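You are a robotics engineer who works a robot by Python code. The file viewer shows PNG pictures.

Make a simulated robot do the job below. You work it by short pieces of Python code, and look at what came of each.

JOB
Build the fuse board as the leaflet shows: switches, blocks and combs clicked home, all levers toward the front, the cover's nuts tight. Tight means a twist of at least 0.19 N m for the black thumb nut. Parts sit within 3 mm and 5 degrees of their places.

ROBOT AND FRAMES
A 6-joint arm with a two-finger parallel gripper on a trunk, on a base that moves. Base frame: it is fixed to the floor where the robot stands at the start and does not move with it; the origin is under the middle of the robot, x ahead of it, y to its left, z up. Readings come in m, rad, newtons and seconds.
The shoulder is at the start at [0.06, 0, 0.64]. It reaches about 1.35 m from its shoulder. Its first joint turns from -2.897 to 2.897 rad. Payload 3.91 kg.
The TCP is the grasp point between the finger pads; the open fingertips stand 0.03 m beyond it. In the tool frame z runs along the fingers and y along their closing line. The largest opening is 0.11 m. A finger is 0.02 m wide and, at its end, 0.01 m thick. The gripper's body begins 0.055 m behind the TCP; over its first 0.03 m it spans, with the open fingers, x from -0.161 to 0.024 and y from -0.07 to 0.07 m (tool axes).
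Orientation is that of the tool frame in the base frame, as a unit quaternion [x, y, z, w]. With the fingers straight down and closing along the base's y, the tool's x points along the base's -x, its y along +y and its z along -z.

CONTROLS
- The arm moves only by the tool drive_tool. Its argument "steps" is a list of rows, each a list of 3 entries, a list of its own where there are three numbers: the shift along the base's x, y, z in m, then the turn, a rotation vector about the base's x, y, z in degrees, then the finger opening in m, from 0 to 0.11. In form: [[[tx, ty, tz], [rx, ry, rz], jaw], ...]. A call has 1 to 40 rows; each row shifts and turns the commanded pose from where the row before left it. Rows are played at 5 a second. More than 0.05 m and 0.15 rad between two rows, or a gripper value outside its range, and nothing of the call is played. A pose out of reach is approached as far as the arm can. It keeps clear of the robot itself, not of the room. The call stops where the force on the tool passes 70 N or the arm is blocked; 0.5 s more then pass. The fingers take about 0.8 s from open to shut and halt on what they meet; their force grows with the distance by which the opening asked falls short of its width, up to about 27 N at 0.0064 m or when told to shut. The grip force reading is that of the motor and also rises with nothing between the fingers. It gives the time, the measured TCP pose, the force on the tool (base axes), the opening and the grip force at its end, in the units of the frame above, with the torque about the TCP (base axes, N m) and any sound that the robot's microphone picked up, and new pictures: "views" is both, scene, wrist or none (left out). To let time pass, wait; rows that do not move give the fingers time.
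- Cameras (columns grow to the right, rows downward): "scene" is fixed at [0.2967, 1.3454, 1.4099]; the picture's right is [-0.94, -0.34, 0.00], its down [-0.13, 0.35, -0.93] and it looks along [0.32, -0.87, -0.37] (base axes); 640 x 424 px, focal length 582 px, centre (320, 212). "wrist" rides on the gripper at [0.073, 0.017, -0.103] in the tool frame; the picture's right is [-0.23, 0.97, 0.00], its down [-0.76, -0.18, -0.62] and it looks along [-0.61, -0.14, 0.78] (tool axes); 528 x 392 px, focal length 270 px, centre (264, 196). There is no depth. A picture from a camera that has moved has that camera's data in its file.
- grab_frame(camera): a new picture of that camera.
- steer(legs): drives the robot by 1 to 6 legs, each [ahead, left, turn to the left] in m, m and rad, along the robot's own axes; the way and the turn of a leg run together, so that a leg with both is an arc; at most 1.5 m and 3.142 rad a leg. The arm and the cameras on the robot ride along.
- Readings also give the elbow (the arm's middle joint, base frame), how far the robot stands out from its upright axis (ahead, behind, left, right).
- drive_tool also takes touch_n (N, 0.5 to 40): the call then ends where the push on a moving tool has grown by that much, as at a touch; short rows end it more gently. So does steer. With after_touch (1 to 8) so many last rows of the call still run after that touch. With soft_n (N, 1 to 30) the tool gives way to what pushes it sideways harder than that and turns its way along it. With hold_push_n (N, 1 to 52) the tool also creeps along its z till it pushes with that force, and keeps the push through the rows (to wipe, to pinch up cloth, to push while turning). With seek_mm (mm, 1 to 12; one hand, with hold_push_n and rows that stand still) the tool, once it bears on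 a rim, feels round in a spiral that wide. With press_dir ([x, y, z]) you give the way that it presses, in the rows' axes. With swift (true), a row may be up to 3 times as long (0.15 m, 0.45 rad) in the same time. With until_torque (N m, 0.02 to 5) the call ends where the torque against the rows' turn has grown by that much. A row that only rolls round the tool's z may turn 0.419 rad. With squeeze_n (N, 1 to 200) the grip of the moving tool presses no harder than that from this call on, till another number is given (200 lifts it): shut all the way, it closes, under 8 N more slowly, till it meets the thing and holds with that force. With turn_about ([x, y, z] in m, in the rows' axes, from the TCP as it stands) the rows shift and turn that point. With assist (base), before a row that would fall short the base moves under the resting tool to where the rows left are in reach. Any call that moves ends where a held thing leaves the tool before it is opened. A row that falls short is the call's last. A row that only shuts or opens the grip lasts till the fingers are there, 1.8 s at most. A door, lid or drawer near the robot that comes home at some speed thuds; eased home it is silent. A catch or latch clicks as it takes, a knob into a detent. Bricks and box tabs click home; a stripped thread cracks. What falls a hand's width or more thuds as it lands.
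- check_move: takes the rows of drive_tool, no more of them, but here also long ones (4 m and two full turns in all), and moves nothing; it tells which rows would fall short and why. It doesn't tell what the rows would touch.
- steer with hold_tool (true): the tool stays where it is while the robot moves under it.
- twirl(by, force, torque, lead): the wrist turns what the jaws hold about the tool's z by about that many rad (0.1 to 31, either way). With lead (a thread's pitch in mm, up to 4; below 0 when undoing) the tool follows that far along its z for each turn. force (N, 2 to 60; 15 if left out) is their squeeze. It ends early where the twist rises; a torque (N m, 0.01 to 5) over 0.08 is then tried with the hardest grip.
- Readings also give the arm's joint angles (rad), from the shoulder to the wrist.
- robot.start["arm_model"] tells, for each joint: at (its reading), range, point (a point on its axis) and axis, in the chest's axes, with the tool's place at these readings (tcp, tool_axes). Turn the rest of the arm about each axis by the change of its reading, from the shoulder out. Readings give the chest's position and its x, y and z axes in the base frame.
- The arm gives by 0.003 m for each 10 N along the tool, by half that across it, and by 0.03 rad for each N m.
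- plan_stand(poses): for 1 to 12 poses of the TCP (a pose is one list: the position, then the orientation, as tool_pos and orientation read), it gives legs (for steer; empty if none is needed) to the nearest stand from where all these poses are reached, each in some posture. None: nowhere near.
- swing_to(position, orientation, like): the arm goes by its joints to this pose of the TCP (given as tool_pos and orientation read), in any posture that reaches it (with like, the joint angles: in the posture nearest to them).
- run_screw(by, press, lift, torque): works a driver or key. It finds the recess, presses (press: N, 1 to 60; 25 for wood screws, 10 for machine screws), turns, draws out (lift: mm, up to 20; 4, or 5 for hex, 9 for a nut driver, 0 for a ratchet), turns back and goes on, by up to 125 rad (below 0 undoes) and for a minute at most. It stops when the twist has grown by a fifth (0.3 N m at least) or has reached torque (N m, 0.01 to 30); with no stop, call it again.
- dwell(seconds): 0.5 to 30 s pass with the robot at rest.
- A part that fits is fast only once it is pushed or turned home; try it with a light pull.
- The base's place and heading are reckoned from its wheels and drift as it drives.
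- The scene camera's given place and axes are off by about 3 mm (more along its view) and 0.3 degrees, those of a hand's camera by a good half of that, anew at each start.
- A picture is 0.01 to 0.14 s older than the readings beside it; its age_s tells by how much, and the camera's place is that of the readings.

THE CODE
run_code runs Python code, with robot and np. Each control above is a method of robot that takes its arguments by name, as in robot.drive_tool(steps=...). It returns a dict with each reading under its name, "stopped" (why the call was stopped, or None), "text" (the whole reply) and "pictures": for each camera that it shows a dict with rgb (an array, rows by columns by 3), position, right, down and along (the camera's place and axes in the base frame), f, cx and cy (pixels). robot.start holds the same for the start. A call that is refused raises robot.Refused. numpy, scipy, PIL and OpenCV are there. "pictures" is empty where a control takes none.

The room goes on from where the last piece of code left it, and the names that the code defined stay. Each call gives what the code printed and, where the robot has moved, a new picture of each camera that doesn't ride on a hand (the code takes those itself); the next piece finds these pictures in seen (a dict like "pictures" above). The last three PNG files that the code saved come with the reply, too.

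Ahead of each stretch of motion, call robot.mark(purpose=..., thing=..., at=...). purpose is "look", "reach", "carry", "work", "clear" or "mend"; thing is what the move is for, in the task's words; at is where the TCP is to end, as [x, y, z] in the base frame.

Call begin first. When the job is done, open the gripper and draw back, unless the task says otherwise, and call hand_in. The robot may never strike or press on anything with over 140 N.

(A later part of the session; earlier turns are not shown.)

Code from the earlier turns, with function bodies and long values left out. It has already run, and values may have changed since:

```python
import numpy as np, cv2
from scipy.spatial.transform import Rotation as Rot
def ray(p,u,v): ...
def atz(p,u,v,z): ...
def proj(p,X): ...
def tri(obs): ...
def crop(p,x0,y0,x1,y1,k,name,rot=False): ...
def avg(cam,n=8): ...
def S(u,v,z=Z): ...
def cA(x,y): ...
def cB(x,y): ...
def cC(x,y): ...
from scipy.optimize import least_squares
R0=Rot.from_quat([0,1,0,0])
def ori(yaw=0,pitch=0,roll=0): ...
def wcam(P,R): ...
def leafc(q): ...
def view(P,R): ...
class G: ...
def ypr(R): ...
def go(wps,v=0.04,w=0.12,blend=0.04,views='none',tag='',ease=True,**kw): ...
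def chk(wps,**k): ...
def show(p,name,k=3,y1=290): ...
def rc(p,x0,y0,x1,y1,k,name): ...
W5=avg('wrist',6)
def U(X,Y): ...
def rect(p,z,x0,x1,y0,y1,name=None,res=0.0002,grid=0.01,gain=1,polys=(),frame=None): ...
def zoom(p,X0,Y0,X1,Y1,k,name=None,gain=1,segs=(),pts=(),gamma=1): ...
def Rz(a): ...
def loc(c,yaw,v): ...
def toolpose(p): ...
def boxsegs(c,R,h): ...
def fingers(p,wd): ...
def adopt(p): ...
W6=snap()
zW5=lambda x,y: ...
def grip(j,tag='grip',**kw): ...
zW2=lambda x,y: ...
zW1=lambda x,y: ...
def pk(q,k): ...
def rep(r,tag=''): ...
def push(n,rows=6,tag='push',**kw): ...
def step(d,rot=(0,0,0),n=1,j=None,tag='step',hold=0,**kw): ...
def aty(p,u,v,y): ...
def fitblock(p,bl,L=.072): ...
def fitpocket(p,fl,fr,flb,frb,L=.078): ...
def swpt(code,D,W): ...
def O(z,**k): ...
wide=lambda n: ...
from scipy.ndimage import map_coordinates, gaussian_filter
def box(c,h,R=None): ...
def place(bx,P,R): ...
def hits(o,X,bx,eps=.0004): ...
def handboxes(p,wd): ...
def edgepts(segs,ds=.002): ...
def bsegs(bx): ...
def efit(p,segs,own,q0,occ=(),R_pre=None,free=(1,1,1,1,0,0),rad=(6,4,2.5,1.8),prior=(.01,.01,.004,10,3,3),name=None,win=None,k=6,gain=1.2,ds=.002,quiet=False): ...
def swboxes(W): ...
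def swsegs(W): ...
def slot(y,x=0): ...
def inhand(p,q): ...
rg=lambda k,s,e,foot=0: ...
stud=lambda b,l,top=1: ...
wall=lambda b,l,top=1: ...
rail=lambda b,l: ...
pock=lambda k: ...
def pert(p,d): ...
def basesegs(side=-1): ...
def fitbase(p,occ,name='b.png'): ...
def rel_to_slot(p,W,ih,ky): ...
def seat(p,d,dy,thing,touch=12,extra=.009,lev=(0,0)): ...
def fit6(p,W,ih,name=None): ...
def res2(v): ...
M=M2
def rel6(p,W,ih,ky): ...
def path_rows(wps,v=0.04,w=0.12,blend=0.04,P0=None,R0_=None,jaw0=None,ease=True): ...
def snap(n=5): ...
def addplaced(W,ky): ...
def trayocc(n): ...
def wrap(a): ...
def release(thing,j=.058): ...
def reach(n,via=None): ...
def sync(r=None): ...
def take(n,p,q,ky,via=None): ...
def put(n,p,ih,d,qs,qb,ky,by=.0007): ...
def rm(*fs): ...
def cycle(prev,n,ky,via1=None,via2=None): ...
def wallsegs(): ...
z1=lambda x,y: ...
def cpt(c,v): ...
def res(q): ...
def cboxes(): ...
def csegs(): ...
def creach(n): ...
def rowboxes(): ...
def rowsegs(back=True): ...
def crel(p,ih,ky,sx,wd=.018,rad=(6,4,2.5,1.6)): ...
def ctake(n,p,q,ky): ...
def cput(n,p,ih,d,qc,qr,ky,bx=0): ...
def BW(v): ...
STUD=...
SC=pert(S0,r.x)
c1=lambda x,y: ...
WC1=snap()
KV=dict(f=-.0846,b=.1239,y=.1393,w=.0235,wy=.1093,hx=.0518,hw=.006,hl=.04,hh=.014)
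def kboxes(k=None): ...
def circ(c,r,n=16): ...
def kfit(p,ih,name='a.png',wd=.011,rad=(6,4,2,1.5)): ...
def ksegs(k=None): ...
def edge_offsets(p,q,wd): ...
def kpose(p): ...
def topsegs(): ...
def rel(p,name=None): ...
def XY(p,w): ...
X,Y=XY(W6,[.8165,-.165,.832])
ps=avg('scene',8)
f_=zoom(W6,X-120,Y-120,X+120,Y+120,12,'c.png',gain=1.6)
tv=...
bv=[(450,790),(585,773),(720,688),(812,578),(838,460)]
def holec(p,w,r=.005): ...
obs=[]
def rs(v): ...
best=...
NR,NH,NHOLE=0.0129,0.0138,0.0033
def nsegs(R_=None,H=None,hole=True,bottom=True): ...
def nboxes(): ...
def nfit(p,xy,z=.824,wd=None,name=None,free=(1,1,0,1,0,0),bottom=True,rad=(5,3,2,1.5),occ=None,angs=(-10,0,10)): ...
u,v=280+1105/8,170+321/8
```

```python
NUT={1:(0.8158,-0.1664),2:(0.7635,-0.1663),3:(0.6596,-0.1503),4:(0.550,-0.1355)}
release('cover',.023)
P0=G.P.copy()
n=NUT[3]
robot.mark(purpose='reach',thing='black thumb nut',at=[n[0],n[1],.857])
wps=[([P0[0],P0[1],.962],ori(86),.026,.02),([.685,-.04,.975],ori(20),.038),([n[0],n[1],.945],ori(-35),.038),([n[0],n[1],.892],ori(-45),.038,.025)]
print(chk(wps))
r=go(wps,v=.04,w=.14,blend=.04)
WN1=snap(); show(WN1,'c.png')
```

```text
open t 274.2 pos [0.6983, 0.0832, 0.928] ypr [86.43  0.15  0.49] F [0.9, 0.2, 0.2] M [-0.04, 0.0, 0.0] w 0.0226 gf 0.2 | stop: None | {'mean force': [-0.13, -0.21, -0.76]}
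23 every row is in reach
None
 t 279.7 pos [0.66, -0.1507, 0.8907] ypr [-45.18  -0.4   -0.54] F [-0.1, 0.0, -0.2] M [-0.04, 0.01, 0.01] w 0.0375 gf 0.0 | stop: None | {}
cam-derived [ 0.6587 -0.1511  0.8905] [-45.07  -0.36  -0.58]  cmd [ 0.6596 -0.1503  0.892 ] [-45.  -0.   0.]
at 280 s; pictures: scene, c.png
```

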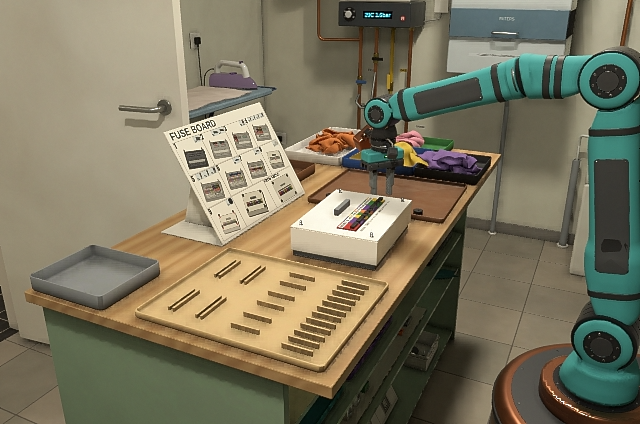

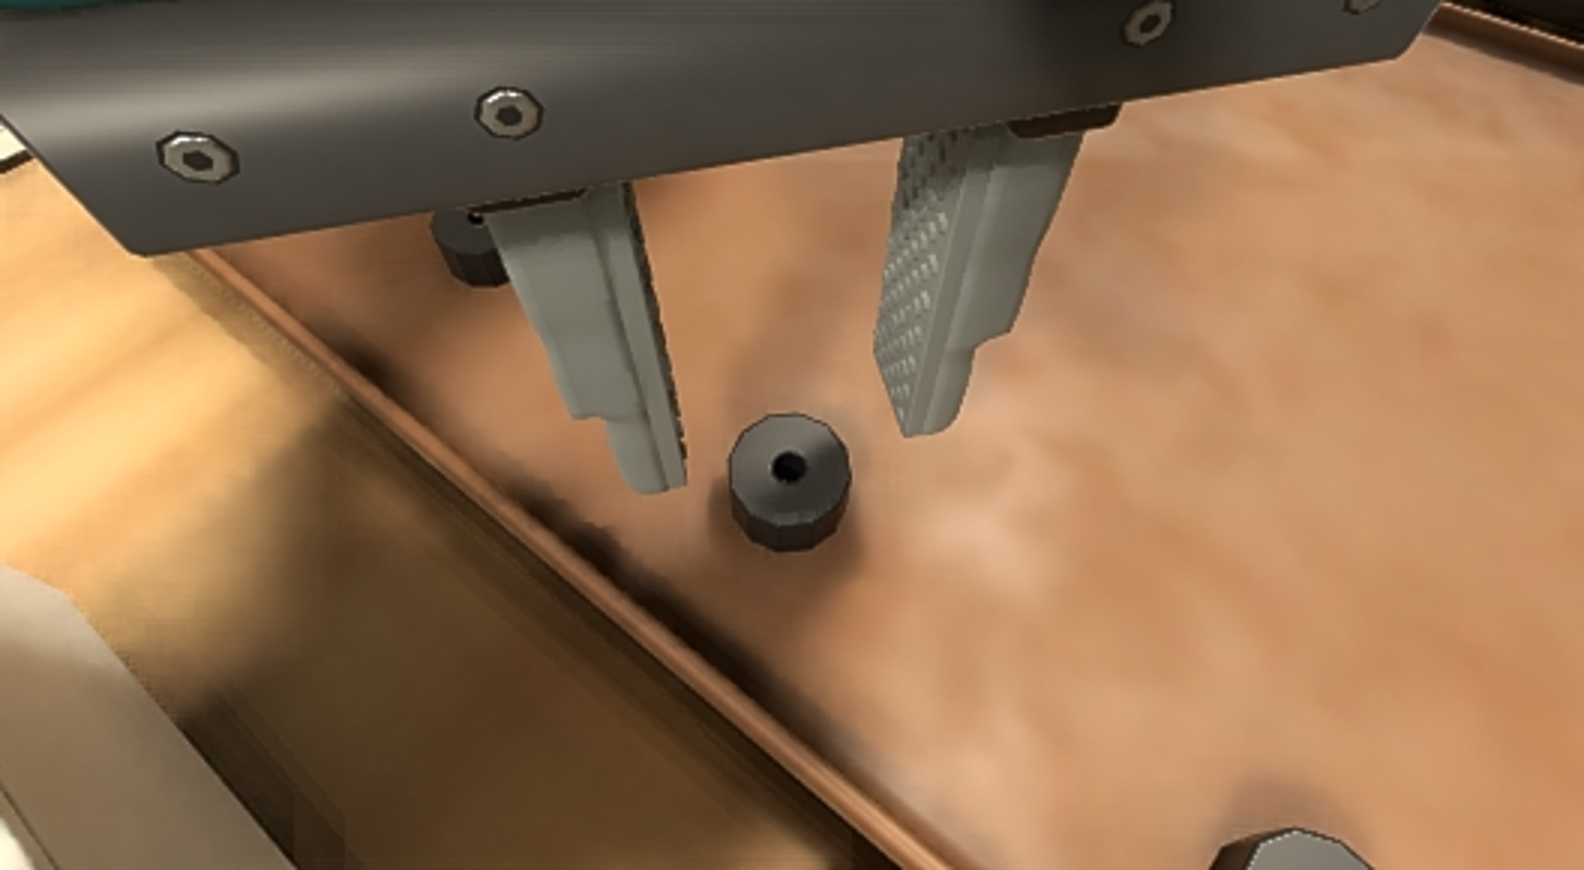

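```python
def nscore(p,q,occ=(),bottom=True):
    "mean edge strength along the model's visible edges"
    s=nsegs(hole=False,bottom=bottom); X,T=edgepts(s,.0005); R=Rot.from_euler('ZYX',q[3:6],degrees=True); Xw=q[:3]+R.apply(X)
    vis=~hits(np.array(p['position']),Xw,list(place(nboxes(),q[:3],R))+list(occ)); uv=proj(p,Xw[vis])
    t=proj(p,Xw[vis]+R.apply(T[vis])*1e-4)-uv; t/=np.linalg.norm(t,axis=1)[:,None]; n=np.c_[-t[:,1],t[:,0]]
    im=np.sqrt(p['rgb'].astype(float)/255)
    S=lambda c:np.stack([map_coordinates(im[...,ch],[c[:,1]-.5,c[:,0]-.5],order=3,mode='nearest') for ch in range(3)],-1)
    return np.linalg.norm(S(uv+.5*n)-S(uv-.5*n),axis=1).mean()
qs=nfit(WN1,NUT[3],wd=.0375,angs=(-12,-6,0,6,12),name='d.png',free=(1,1,1,1,0,0))
print([round(nscore(WN1,q),4) for q in qs])
qs=nfit(WN1,NUT[3],wd=.0375,angs=(-12,-6,0,6,12),name='d.png')
print([round(nscore(WN1,q),4) for q in qs])
rect(WN1,.8378,.64,.68,-.17,-.13,'e.png',res=.00005,grid=.005,gain=1.6)
```

```text
fit [  0.6573  -0.1507   0.8263 -24.0716   0.       0.    ] n 66 / 68 med 0.16
fit [ 0.6568 -0.1499  0.8282  3.4296  0.      0.    ] n 67 / 68 med 0.21
fit [ 0.6573 -0.1507  0.8263  6.0117  0.      0.    ] n 66 / 68 med 0.16
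fit [ 0.6572 -0.1506  0.8265  6.4631  0.      0.    ] n 66 / 68 med 0.19
fit [ 0.6572 -0.1506  0.8265  6.578   0.      0.    ] n 66 / 68 med 0.18
[np.float64(0.2697), np.float64(0.2425), np.float64(0.2705), np.float64(0.2697), np.float64(0.2698)]
fit [  0.6578  -0.1516   0.824  -14.4975   0.       0.    ] n 72 / 72 med 0.43
fit [ 0.6579 -0.1515  0.824  -6.1509  0.      0.    ] n 69 / 69 med 0.45
fit [ 0.6578 -0.1516  0.824   0.9795  0.      0.    ] n 67 / 68 med 0.38
fit [ 0.6578 -0.1516  0.824   5.0085  0.      0.    ] n 67 / 68 med 0.31
fit [ 0.6579 -0.1516  0.824   8.6616  0.      0.    ] n 69 / 71 med 0.37
[np.float64(0.1828), np.float64(0.1806), np.float64(0.2092), np.float64(0.2307), np.float64(0.2296)]
at 280 s; pictures: d.png, e.png
```

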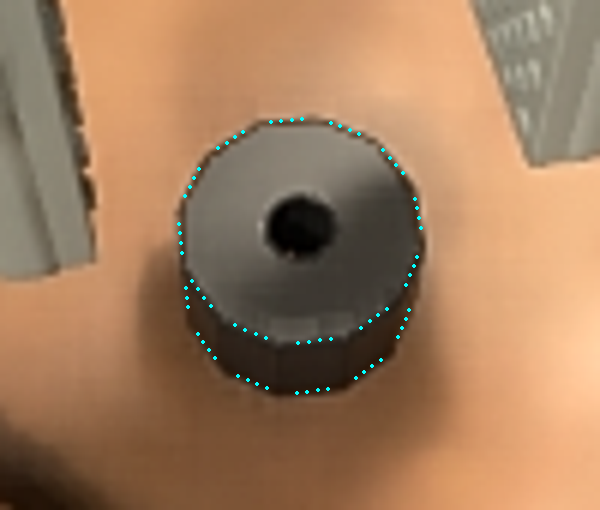

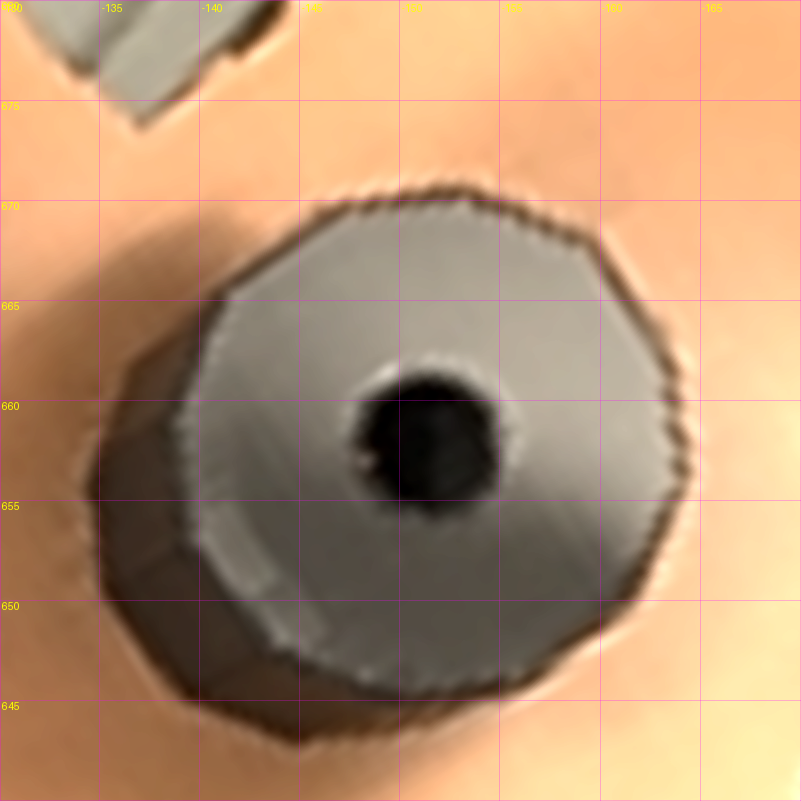

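```python
adopt(WN1)
c=[.6576,-.1512]
robot.mark(purpose='reach',thing='black thumb nut',at=[c[0],c[1],.858])
r=go([([c[0],c[1],.876],ori(-52),.036),([c[0],c[1],.858],None,.036)],v=.008,blend=.006,touch_n=6,tag='down')
WN2=snap(); q=nfit(WN2,c,wd=.036,angs=(8,),name='d.png',free=(1,1,1,1,0,0))[0]; print(inhand(WN2,q)[0])
q=nfit(WN2,c,wd=.036,angs=(8,),name='d.png')[0]; print(inhand(WN2,q)[0])
```

```text
down t 281.6 pos [0.6593, -0.151, 0.8583] ypr [-52.21   0.21   0.1 ] F [0.1, 0.2, -0.5] M [-0.01, 0.0, 0.0] w 0.0355 gf 0.1 | stop: None | {}
cam-derived [ 0.6589 -0.152   0.8581] [-52.17   0.17   0.12]  cmd [ 0.6576 -0.1512  0.858 ] [-52.  -0.   0.]
fit [ 0.6589 -0.1518  0.8258  8.9066  0.      0.    ] n 72 / 72 med 0.19
[-0.0002  0.0001 -0.0322]
fit [ 0.6595 -0.1527  0.824   8.8701  0.      0.    ] n 72 / 72 med 0.28
[ 0.0008 -0.     -0.0341]
at 282 s; pictures: scene, d.png
```

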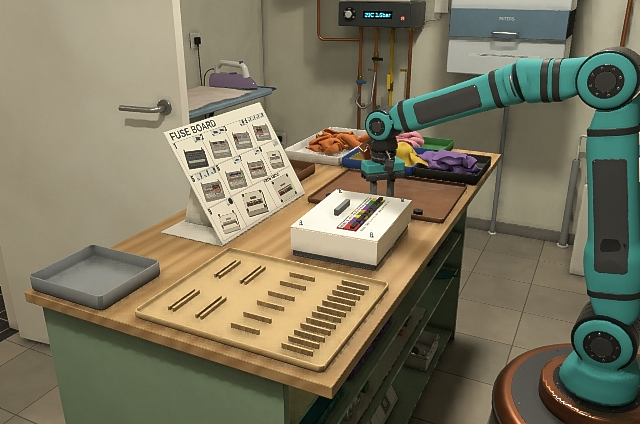

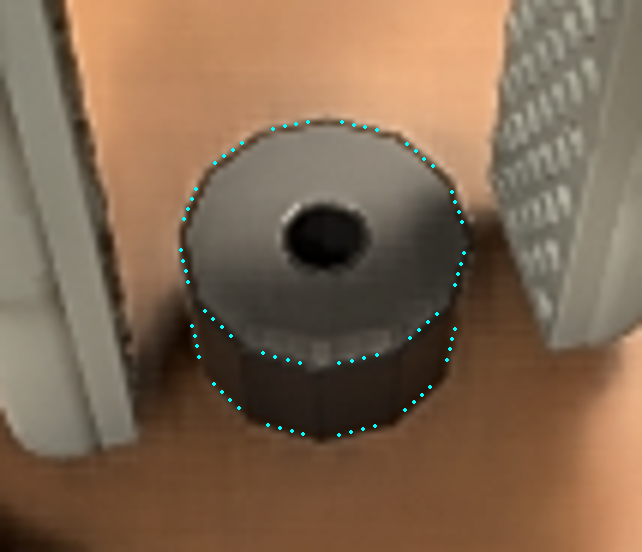

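```python
r=grip(0)
WN3=snap(); w=r['grip_width']
q=nfit(WN3,(.659,-.152),z=.825,wd=w,angs=(8,),name='d.png',free=(1,1,1,1,0,0))[0]; print(inhand(WN3,q)[0])
show(WN3,'c.png')
```

```text
grip t 282.2 pos [0.6589, -0.1515, 0.8566] ypr [-52.21   0.21   0.1 ] F [0.1, 0.1, 0.5] M [0.0, 0.01, 0.0] w 0.024 gf 27.0 | stop: None | {'mean force': [-0.07, 0.08, 0.19]}
cam-derived [ 0.6594 -0.1515  0.8582] [-52.05   0.02   0.12]  cmd [ 0.6576 -0.1512  0.858 ] [-52.  -0.   0.]
fit [ 0.6597 -0.1512  0.8261  9.2517  0.      0.    ] n 61 / 62 med 0.24
[-0.0001  0.0003 -0.0321]
at 282 s; pictures: scene, d.png, c.png
```

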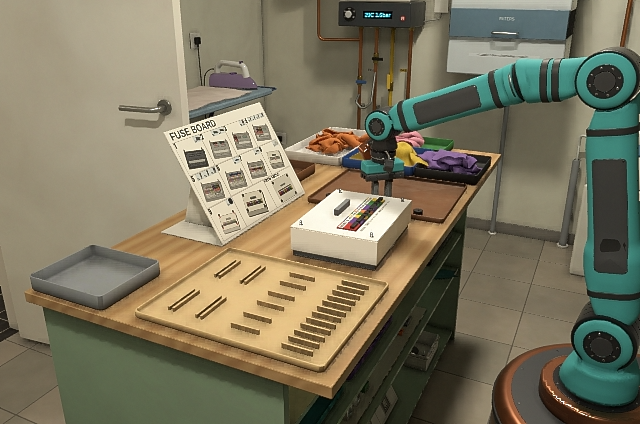

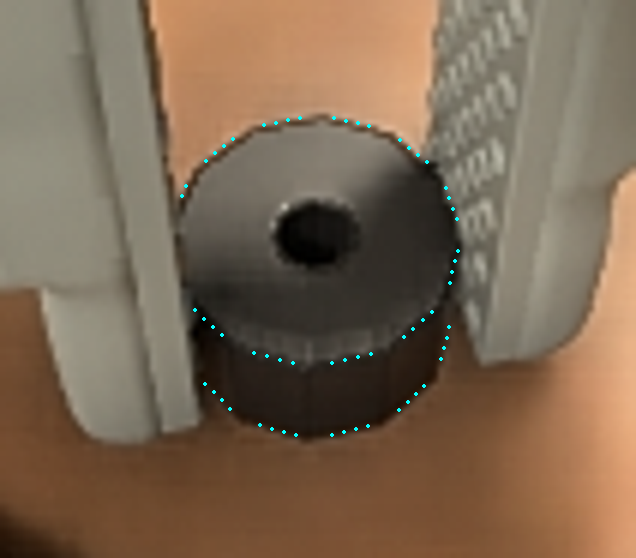

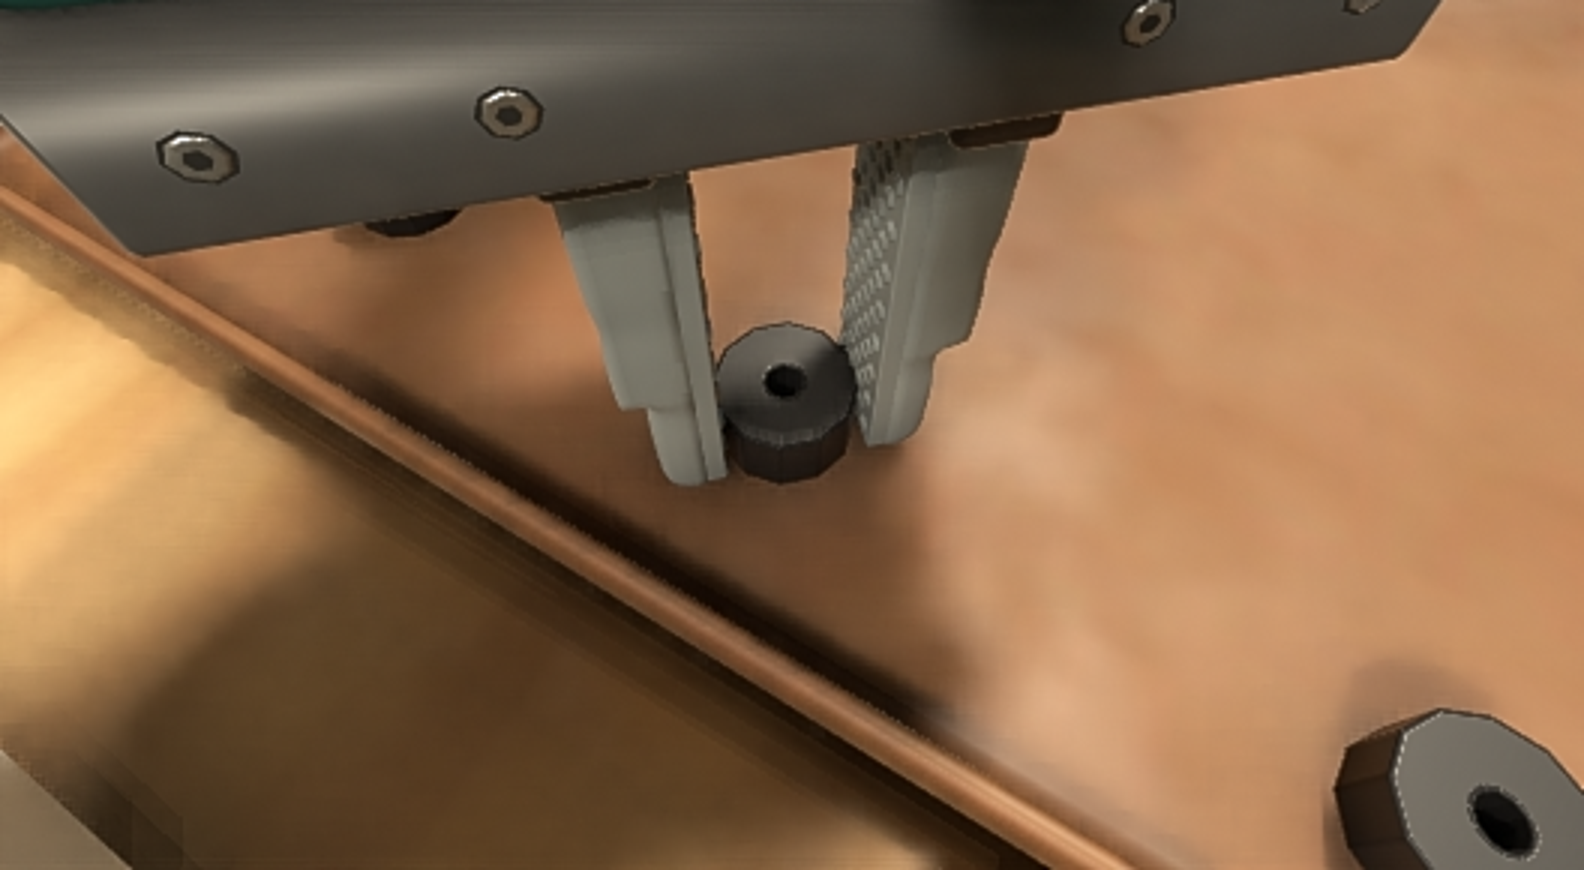

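```python
ihN=inhand(WN3,q)[0]
s=STUD['FR']; print(s)
robot.mark(purpose='carry',thing='black thumb nut',at=[float(s[0]),float(s[1]),.938])
P0=G.P.copy()
wps=[([P0[0],P0[1],.885],ori(-52),0,.02),([P0[0]-.01,P0[1]+.012,.975],ori(-20),0),([s[0],s[1],.977],ori(38),0,.03)]
chk(wps)
r=go(wps,v=.04,w=.14,blend=.04)
WN4=snap(); show(WN4,'c.png')
X,Y=XY(WN4,[s[0],s[1],.905]); zoom(WN4,X-120,Y-210,X+120,Y+90,10,'d.png',pts=[[s[0],s[1],.9062],[s[0],s[1],.8963]])
```

```text
[ 0.5746 -0.0285  0.9062]
16 every row is in reach
 t 285.6 pos [0.5759, -0.0276, 0.9769] ypr [37.7  -0.07  0.15] F [0.0, -0.9, -0.2] M [-0.01, 0.02, 0.0] w 0.024 gf 27.0 | stop: None | {}
cam-derived [ 0.5752 -0.027   0.9768] [37.62  0.06  0.24]  cmd [ 0.5746 -0.0285  0.977 ] [38. -0.  0.]
at 286 s; pictures: scene, c.png, d.png
```

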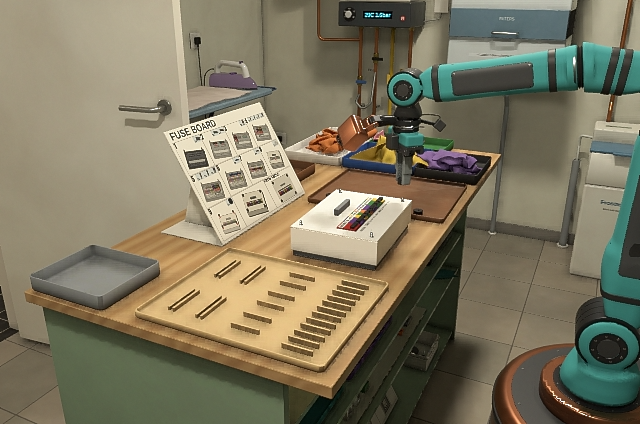

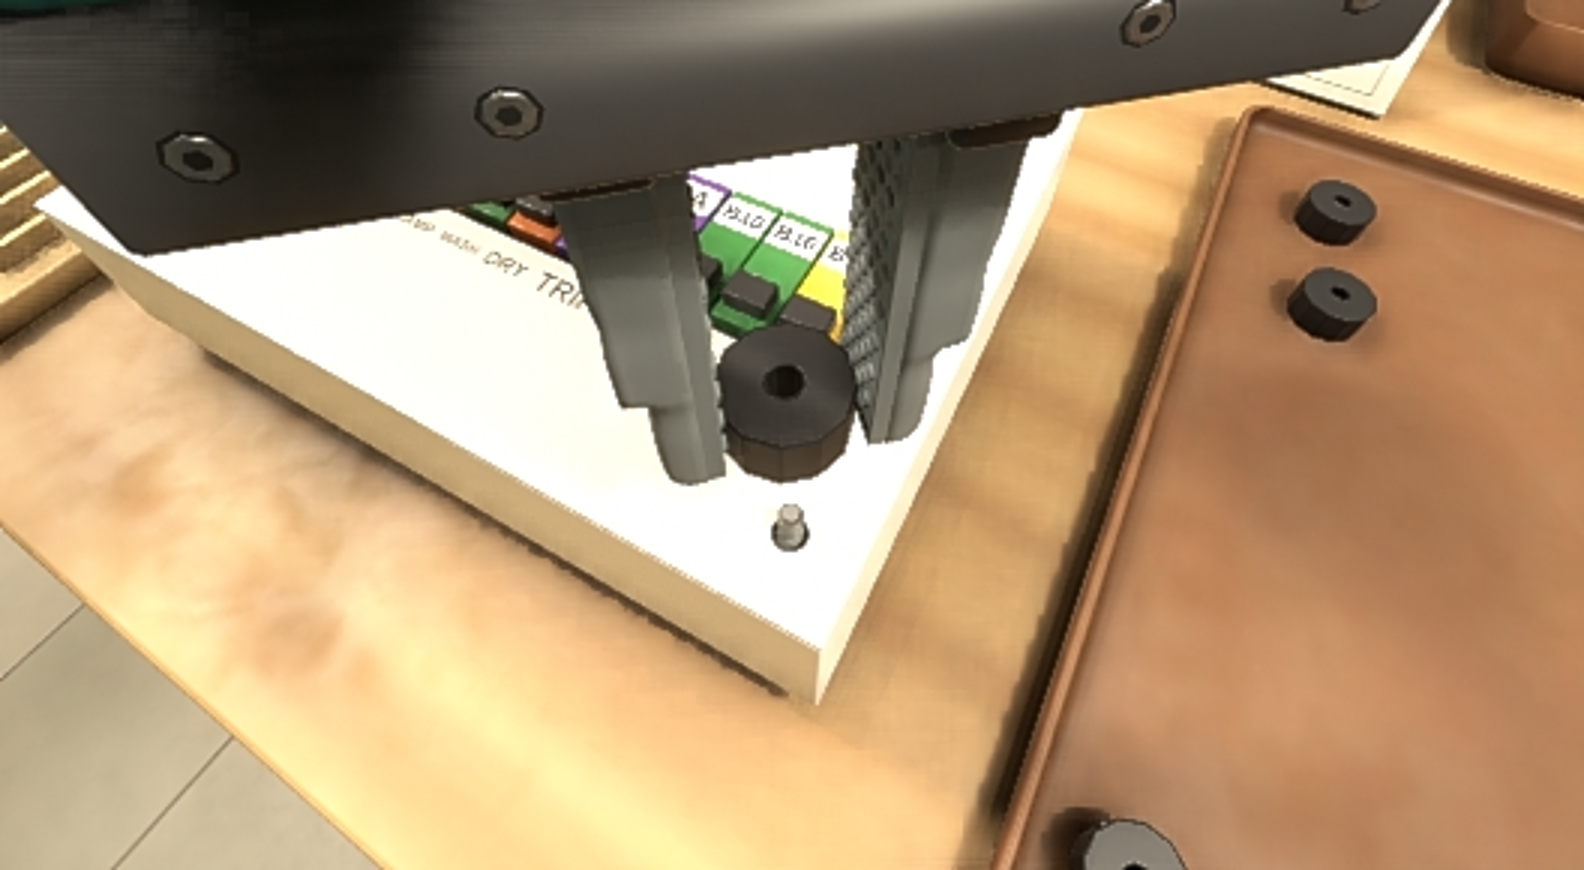

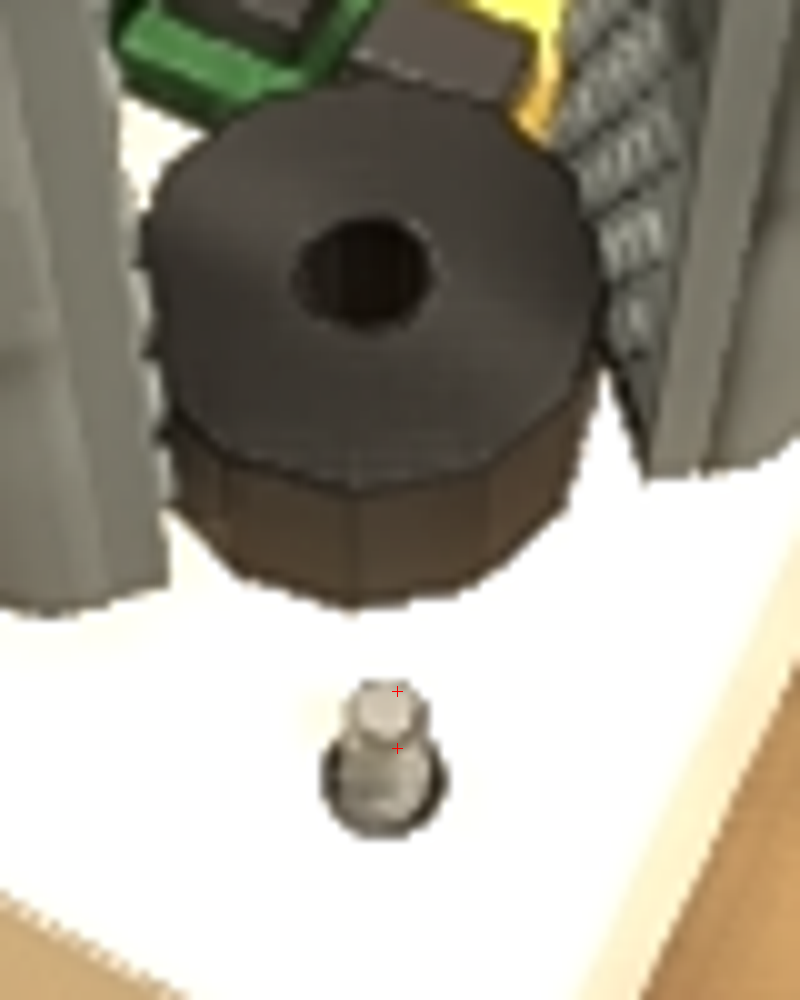

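```python
f_=zoom(WN4,X-120,Y-210,X+120,Y+90,10,'d.png')
for z in (.9062,.9075): print('top',atz(WN4,*f_(386,712),z))
for z in (.8963,.895): print('hole',atz(WN4,*f_(384,783),z))
qn=efit(WN4,nsegs(hole=False),nboxes(),list(WN4['P']+(WN4['R']*R0.inv()).apply(ihN))+[37.6+1.3],occ=handboxes(WN4,.024),free=(1,1,1,1,0,0),rad=(3,2,1.5),prior=(.01,.01,.002,40,3,3),ds=.001)
print(inhand(WN4,qn)[0])
# cover outline
k=KV; cs=[np.array([[k['f'],-k['y'],0],[k['f'],k['y'],0]]),np.array([[k['f'],-k['y'],0],[k['b'],-k['y'],0]]),np.array([[k['f'],k['y'],0],[k['f']+.01,k['y'],0]])]
qc=efit(WN4,cs,[],[.6473,.0885,.8963,-3.55],occ=handboxes(WN4,.024),free=(1,1,0,1,0,0),rad=(4,3,2),name='e.png')
Rk=Rot.from_euler('z',qc[3],degrees=True); print(qc[:3]+Rk.apply([M['sf'],-M['sy'],0]))
rect(WN4,.9062,.563,.583,-.039,-.019,'c.png',res=.000025,grid=.002)
```

```text
top [ 0.573  -0.0285  0.9062]
top [ 0.5726 -0.0287  0.9075]
hole [ 0.572  -0.0287  0.8963]
hole [ 0.5725 -0.0285  0.895 ]
fit [ 0.5751 -0.0266  0.9443 36.6743  0.      0.    ] n 61 / 62 med 0.16
[ 0.0001  0.0003 -0.0325]
fit [ 0.6455  0.0879  0.8963 -3.8166  0.      0.    ] n 137 / 138 med 0.09
[ 0.5723 -0.0282  0.8963]
at 286 s; pictures: d.png, e.png, c.png
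```

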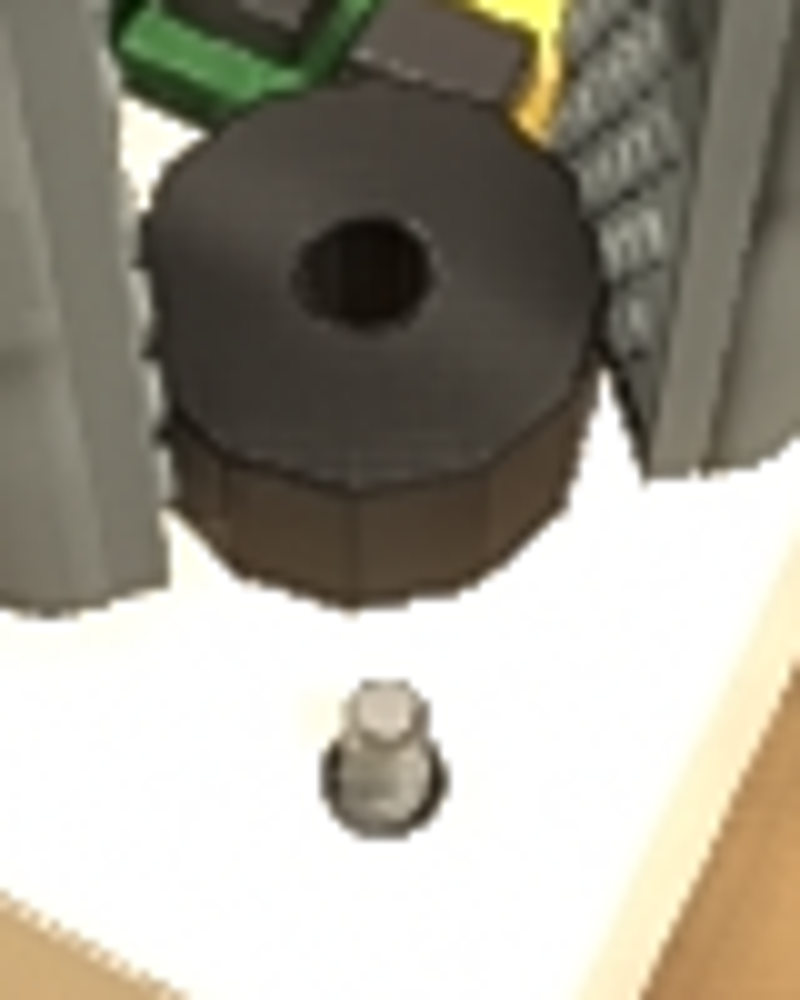

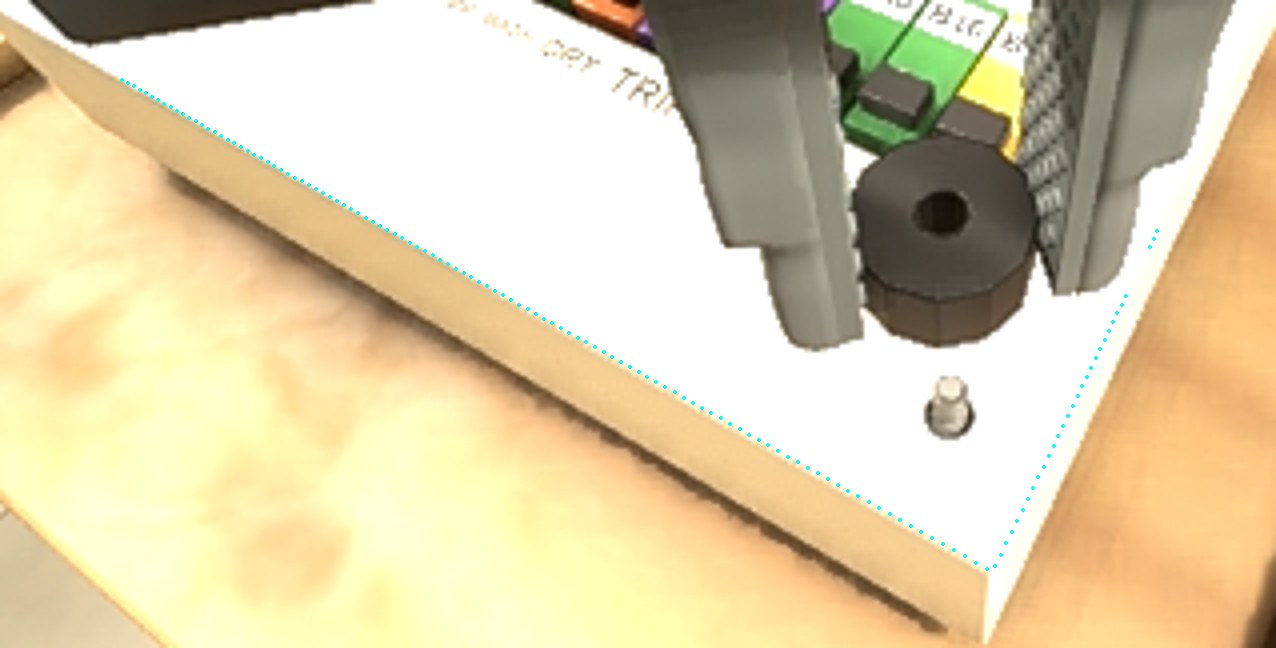

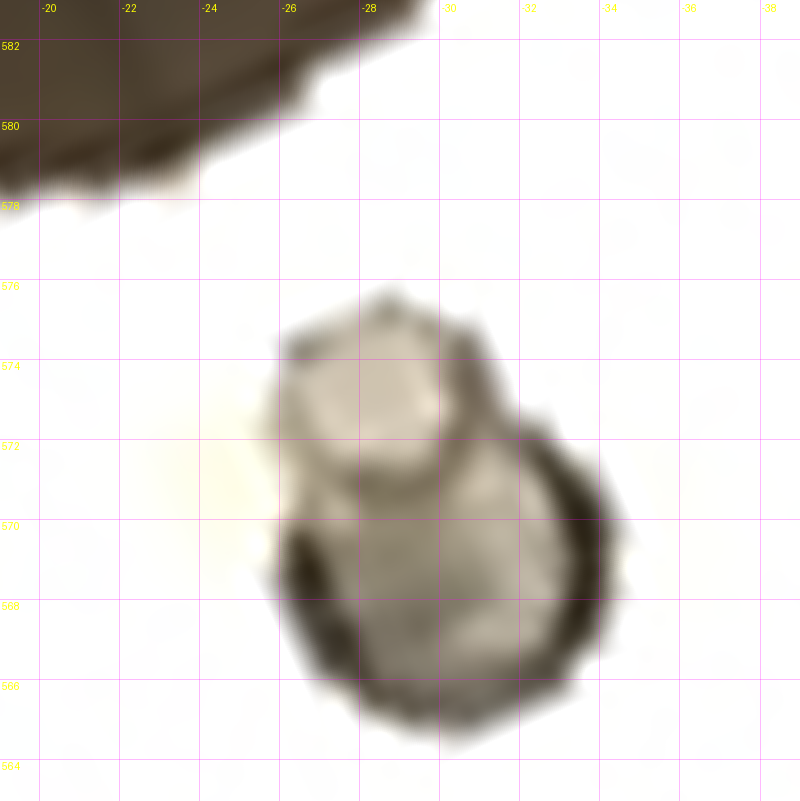

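```python
adopt(WN4)
d=np.array([.5728,-.0285])-qn[:2]
c=G.P[:2]+d; print(d,c)
robot.mark(purpose='carry',thing='black thumb nut',at=[c[0],c[1],.935])
r=go([([c[0],c[1],.950],ori(37.6),0,.012),([c[0],c[1],.943],None,0)],v=.005,blend=.003,tag='near')
r=go([([c[0],c[1],.928],None,0)],v=.002,blend=.002,touch_n=3,tag='touch')
WN5=snap(); show(WN5,'c.png')
```

```text
[-0.0023 -0.0019] [ 0.5729 -0.0289]
near t 286.9 pos [0.5743, -0.0308, 0.9448] ypr [37.7  -0.07  0.15] F [-0.1, 0.0, -1.2] M [0.03, 0.0, 0.05] w 0.024 gf 26.5 | stop: None | {}
touch t 289.0 pos [0.5755, -0.0297, 0.9332] ypr [37.7  -0.07  0.15] F [0.0, 2.6, 1.2] M [0.0, 0.0, 0.02] w 0.0234 gf 27.2 | stop: stopped in row 8: the force on the tool changed by as much as was asked; the commanded pose now lies on the row's line, as far along as the tool got | {'stopped in row 8': "the force on the tool changed by as much as was asked; the commanded pose now lies on the row's line, as far along as the tool got"}
cam-derived [ 0.5739 -0.029   0.9338] [37.64 -0.01  0.02]  cmd [ 0.5746 -0.0292  0.9332] [37.7  -0.07  0.15]
at 289 s; pictures: scene, c.png
```

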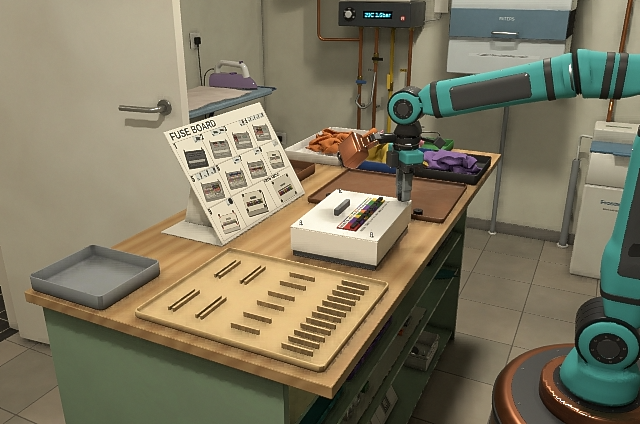

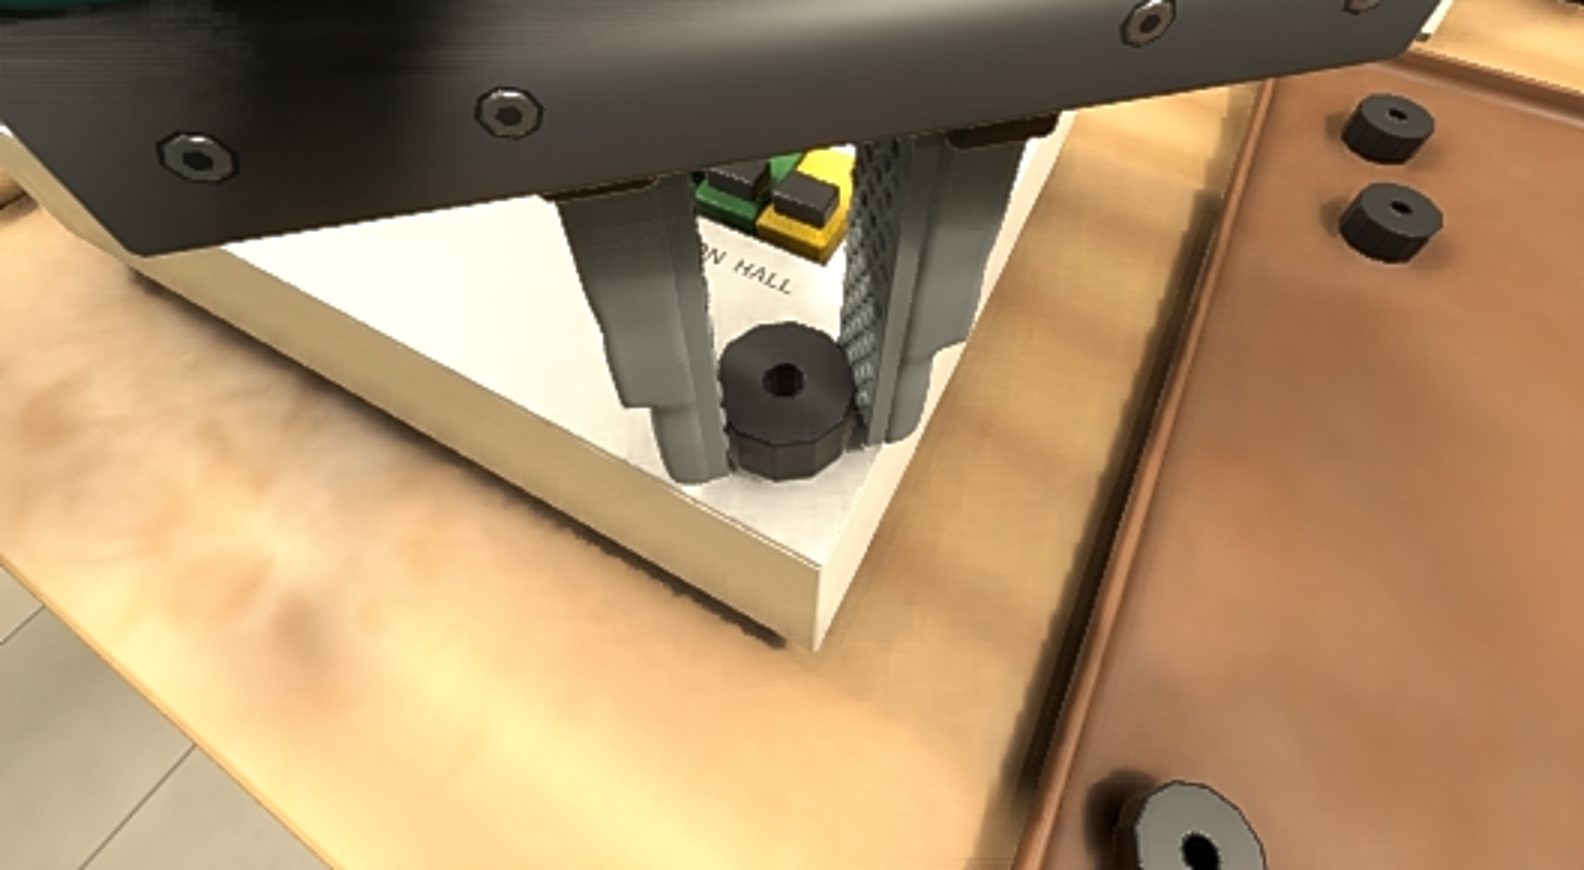

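```python
def rollrows(deg,first=(0,0,0),per=18,j=0):
    zt=G.R.apply([0,0,1]); n=int(np.ceil((abs(deg)-7)/per)); a=(abs(deg)-7)/n*np.sign(deg)
    return [[list(map(float,first)),(zt*7*np.sign(deg)).tolist(),j]]+[[[0,0,0],(zt*a).tolist(),j]]*n
robot.mark(purpose='work',thing='black thumb nut',at=[float(G.P[0]),float(G.P[1]),.929])
r=robot.drive_tool(steps=rollrows(150,first=(0,.0005,0),per=15),hold_push_n=4,until_torque=.15); sync(r); rep(r,'start'); print(r['text'])
WN6=snap(); show(WN6,'c.png')
```

```text
start t 291.8 pos [0.575, -0.0281, 0.933] ypr [-112.02   -0.      0.  ] F [8.7, 2.0, 2.3] M [0.11, -0.28, 0.07] w 0.0234 gf 27.1 | stop: None | {}
clock: 291.8
tool_pos: [0.575, -0.0281, 0.933]
orientation: [0.829, 0.559, 0.0, 0.0]
force: [8.7, 2.0, 2.3]
moment: [0.11, -0.28, 0.07]
grip_width: 0.0234
finger_force: 27.1
joint angles: [0.056, -0.126, 0.0, 1.951, 0.0, 1.312, 1.899]
elbow: [0.032, 0.0025, 1.2333]
joints allow a turn about the tool's z of: [1.047, -4.887]
robot x, y, heading: [-0.0005, 0.0013, 0.0]
stands out: [0.643, 0.305, 0.305, 0.305]
chest position: [0.0615, -0.0008, 0.6392]
chest axes: [[1.0, 0.0, -0.003], [0.0, 1.0, -0.0002], [0.003, 0.0002, 1.0]]
cam-derived [ 0.5739 -0.0288  0.9327] [-112.01    0.09   -0.08]  cmd [ 0.5734 -0.0286  0.933 ] [-112.02   -0.      0.  ]
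at 292 s; pictures: scene, c.png
```

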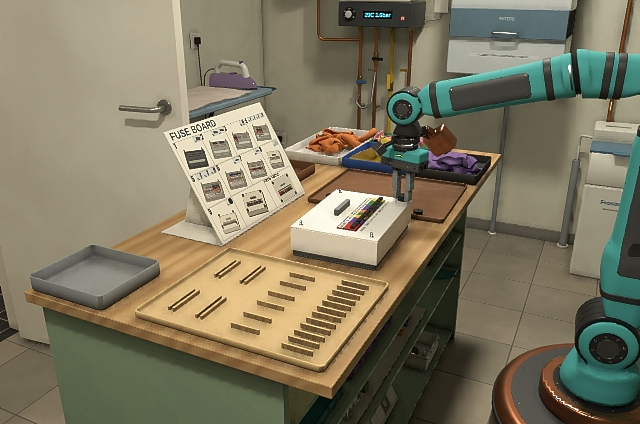

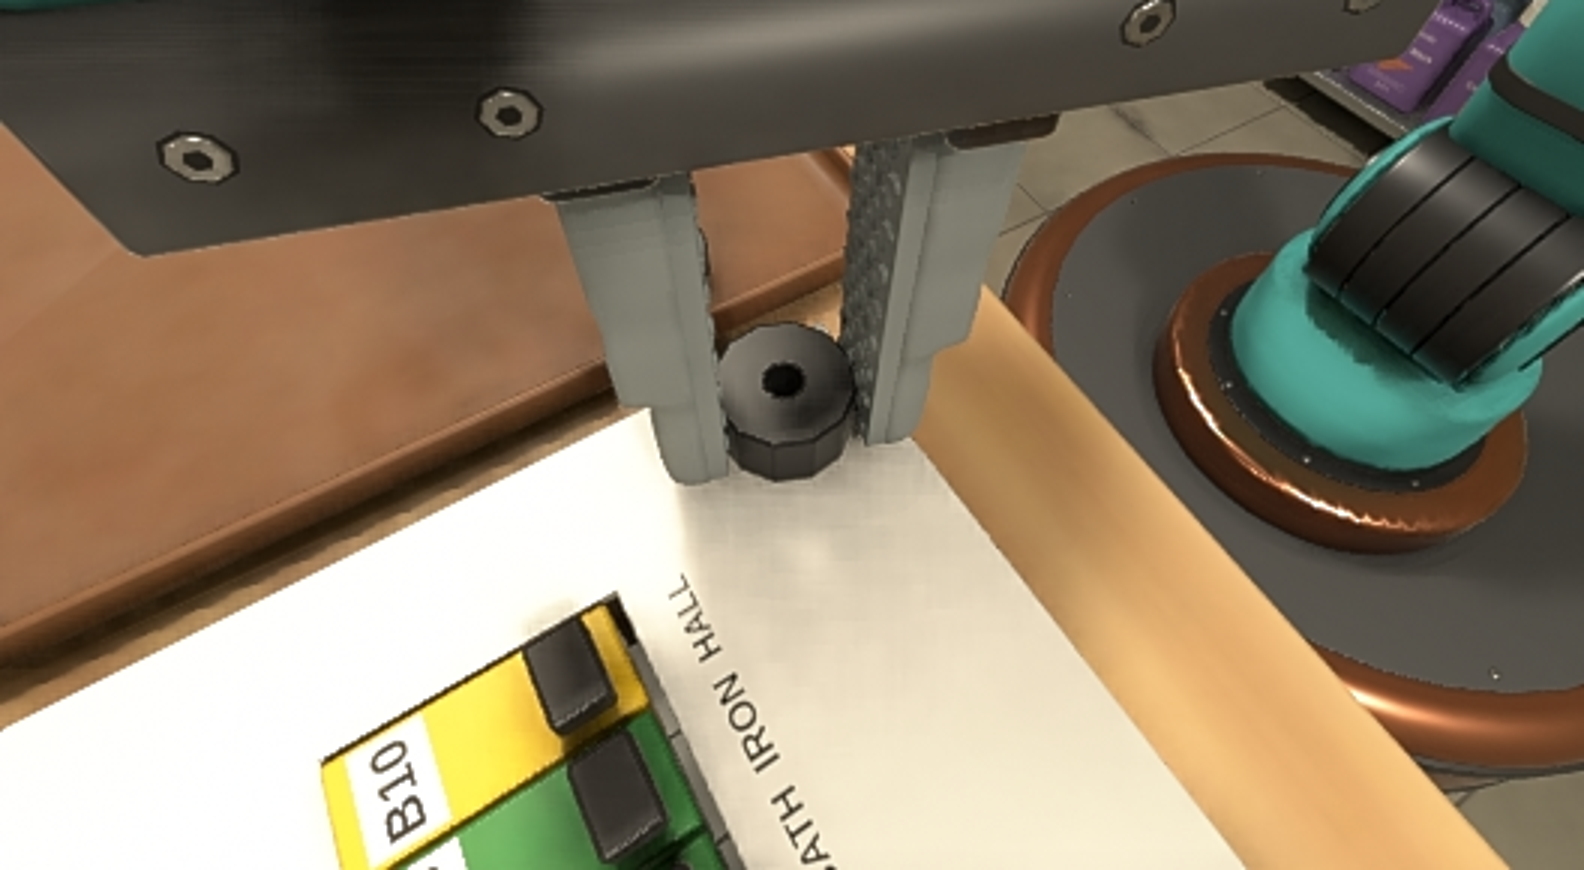

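```python
r=step([.0013,.0003,0],n=1,hold=2,tag='centre')
r=robot.twirl(by=12.6,force=15,torque=.28,lead=1.0); sync(r); G.jaw=r['grip_width']; rep(r,'twirl'); print(r['text'])
WN7=snap(); show(WN7,'c.png')
q=efit(WN7,nsegs(hole=False),nboxes(),list(WN7['P']+(WN7['R']*R0.inv()).apply(ihN))+[ypr(WN7['R'])[0]],occ=handboxes(WN7,r['grip_width']),free=(1,1,1,1,0,0),rad=(4,3,2,1.5),prior=(.01,.01,.004,40,3,3),ds=.001,name='d.png'); print(inhand(WN7,q)[0])
```

```text
centre t 292.5 pos [0.5751, -0.0282, 0.933] ypr [-112.17    0.03   -0.16] F [3.7, 1.5, 2.6] M [0.11, -0.16, 0.01] w 0.0234 gf 27.2 | stop: None | {'mean force': [5.09, 2.36, 2.68]}
twirl t 336.8 pos [0.5768, -0.0303, 0.9315] ypr [-114.08   -0.22   -0.54] F [1.3, -0.2, 1.0] M [-0.02, -0.01, -0.01] w 0.0377 gf 0.1 | stop: None | {'mean force': [0.12, 0.36, 0.16], 'fingers rolled': 12.601, 'strokes': 5}
clock: 336.8
tool_pos: [0.5768, -0.0303, 0.9315]
orientation: [0.839, 0.544, -0.001, -0.005]
force: [1.3, -0.2, 1.0]
mean force: [0.12, 0.36, 0.16]
moment: [-0.02, -0.01, -0.01]
grip_width: 0.0377
finger_force: 0.1
joint angles: [0.061, -0.12, 0.0, 1.951, 0.007, 1.316, 1.93]
elbow: [0.0314, 0.0042, 1.2342]
robot x, y, heading: [-0.0006, 0.0013, 0.0]
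stands out: [0.647, 0.305, 0.305, 0.305]
chest position: [0.061, -0.001, 0.6392]
chest axes: [[1.0, 0.0, -0.0024], [0.0, 1.0, 0.0001], [0.0024, -0.0001, 1.0]]
fingers rolled: 12.601
strokes: 5
cam-derived [ 0.5735 -0.0291  0.9308] [-114.31   -0.26   -0.65]  cmd [ 0.5752 -0.0307  0.9315] [-114.08   -0.22   -0.54]
fit [   0.5733   -0.0284    0.8977 -121.6707    0.        0.    ] n 69 / 69 med 0.28
[-0.0004 -0.0001 -0.0331]
at 337 s; pictures: scene, c.png, d.png
```

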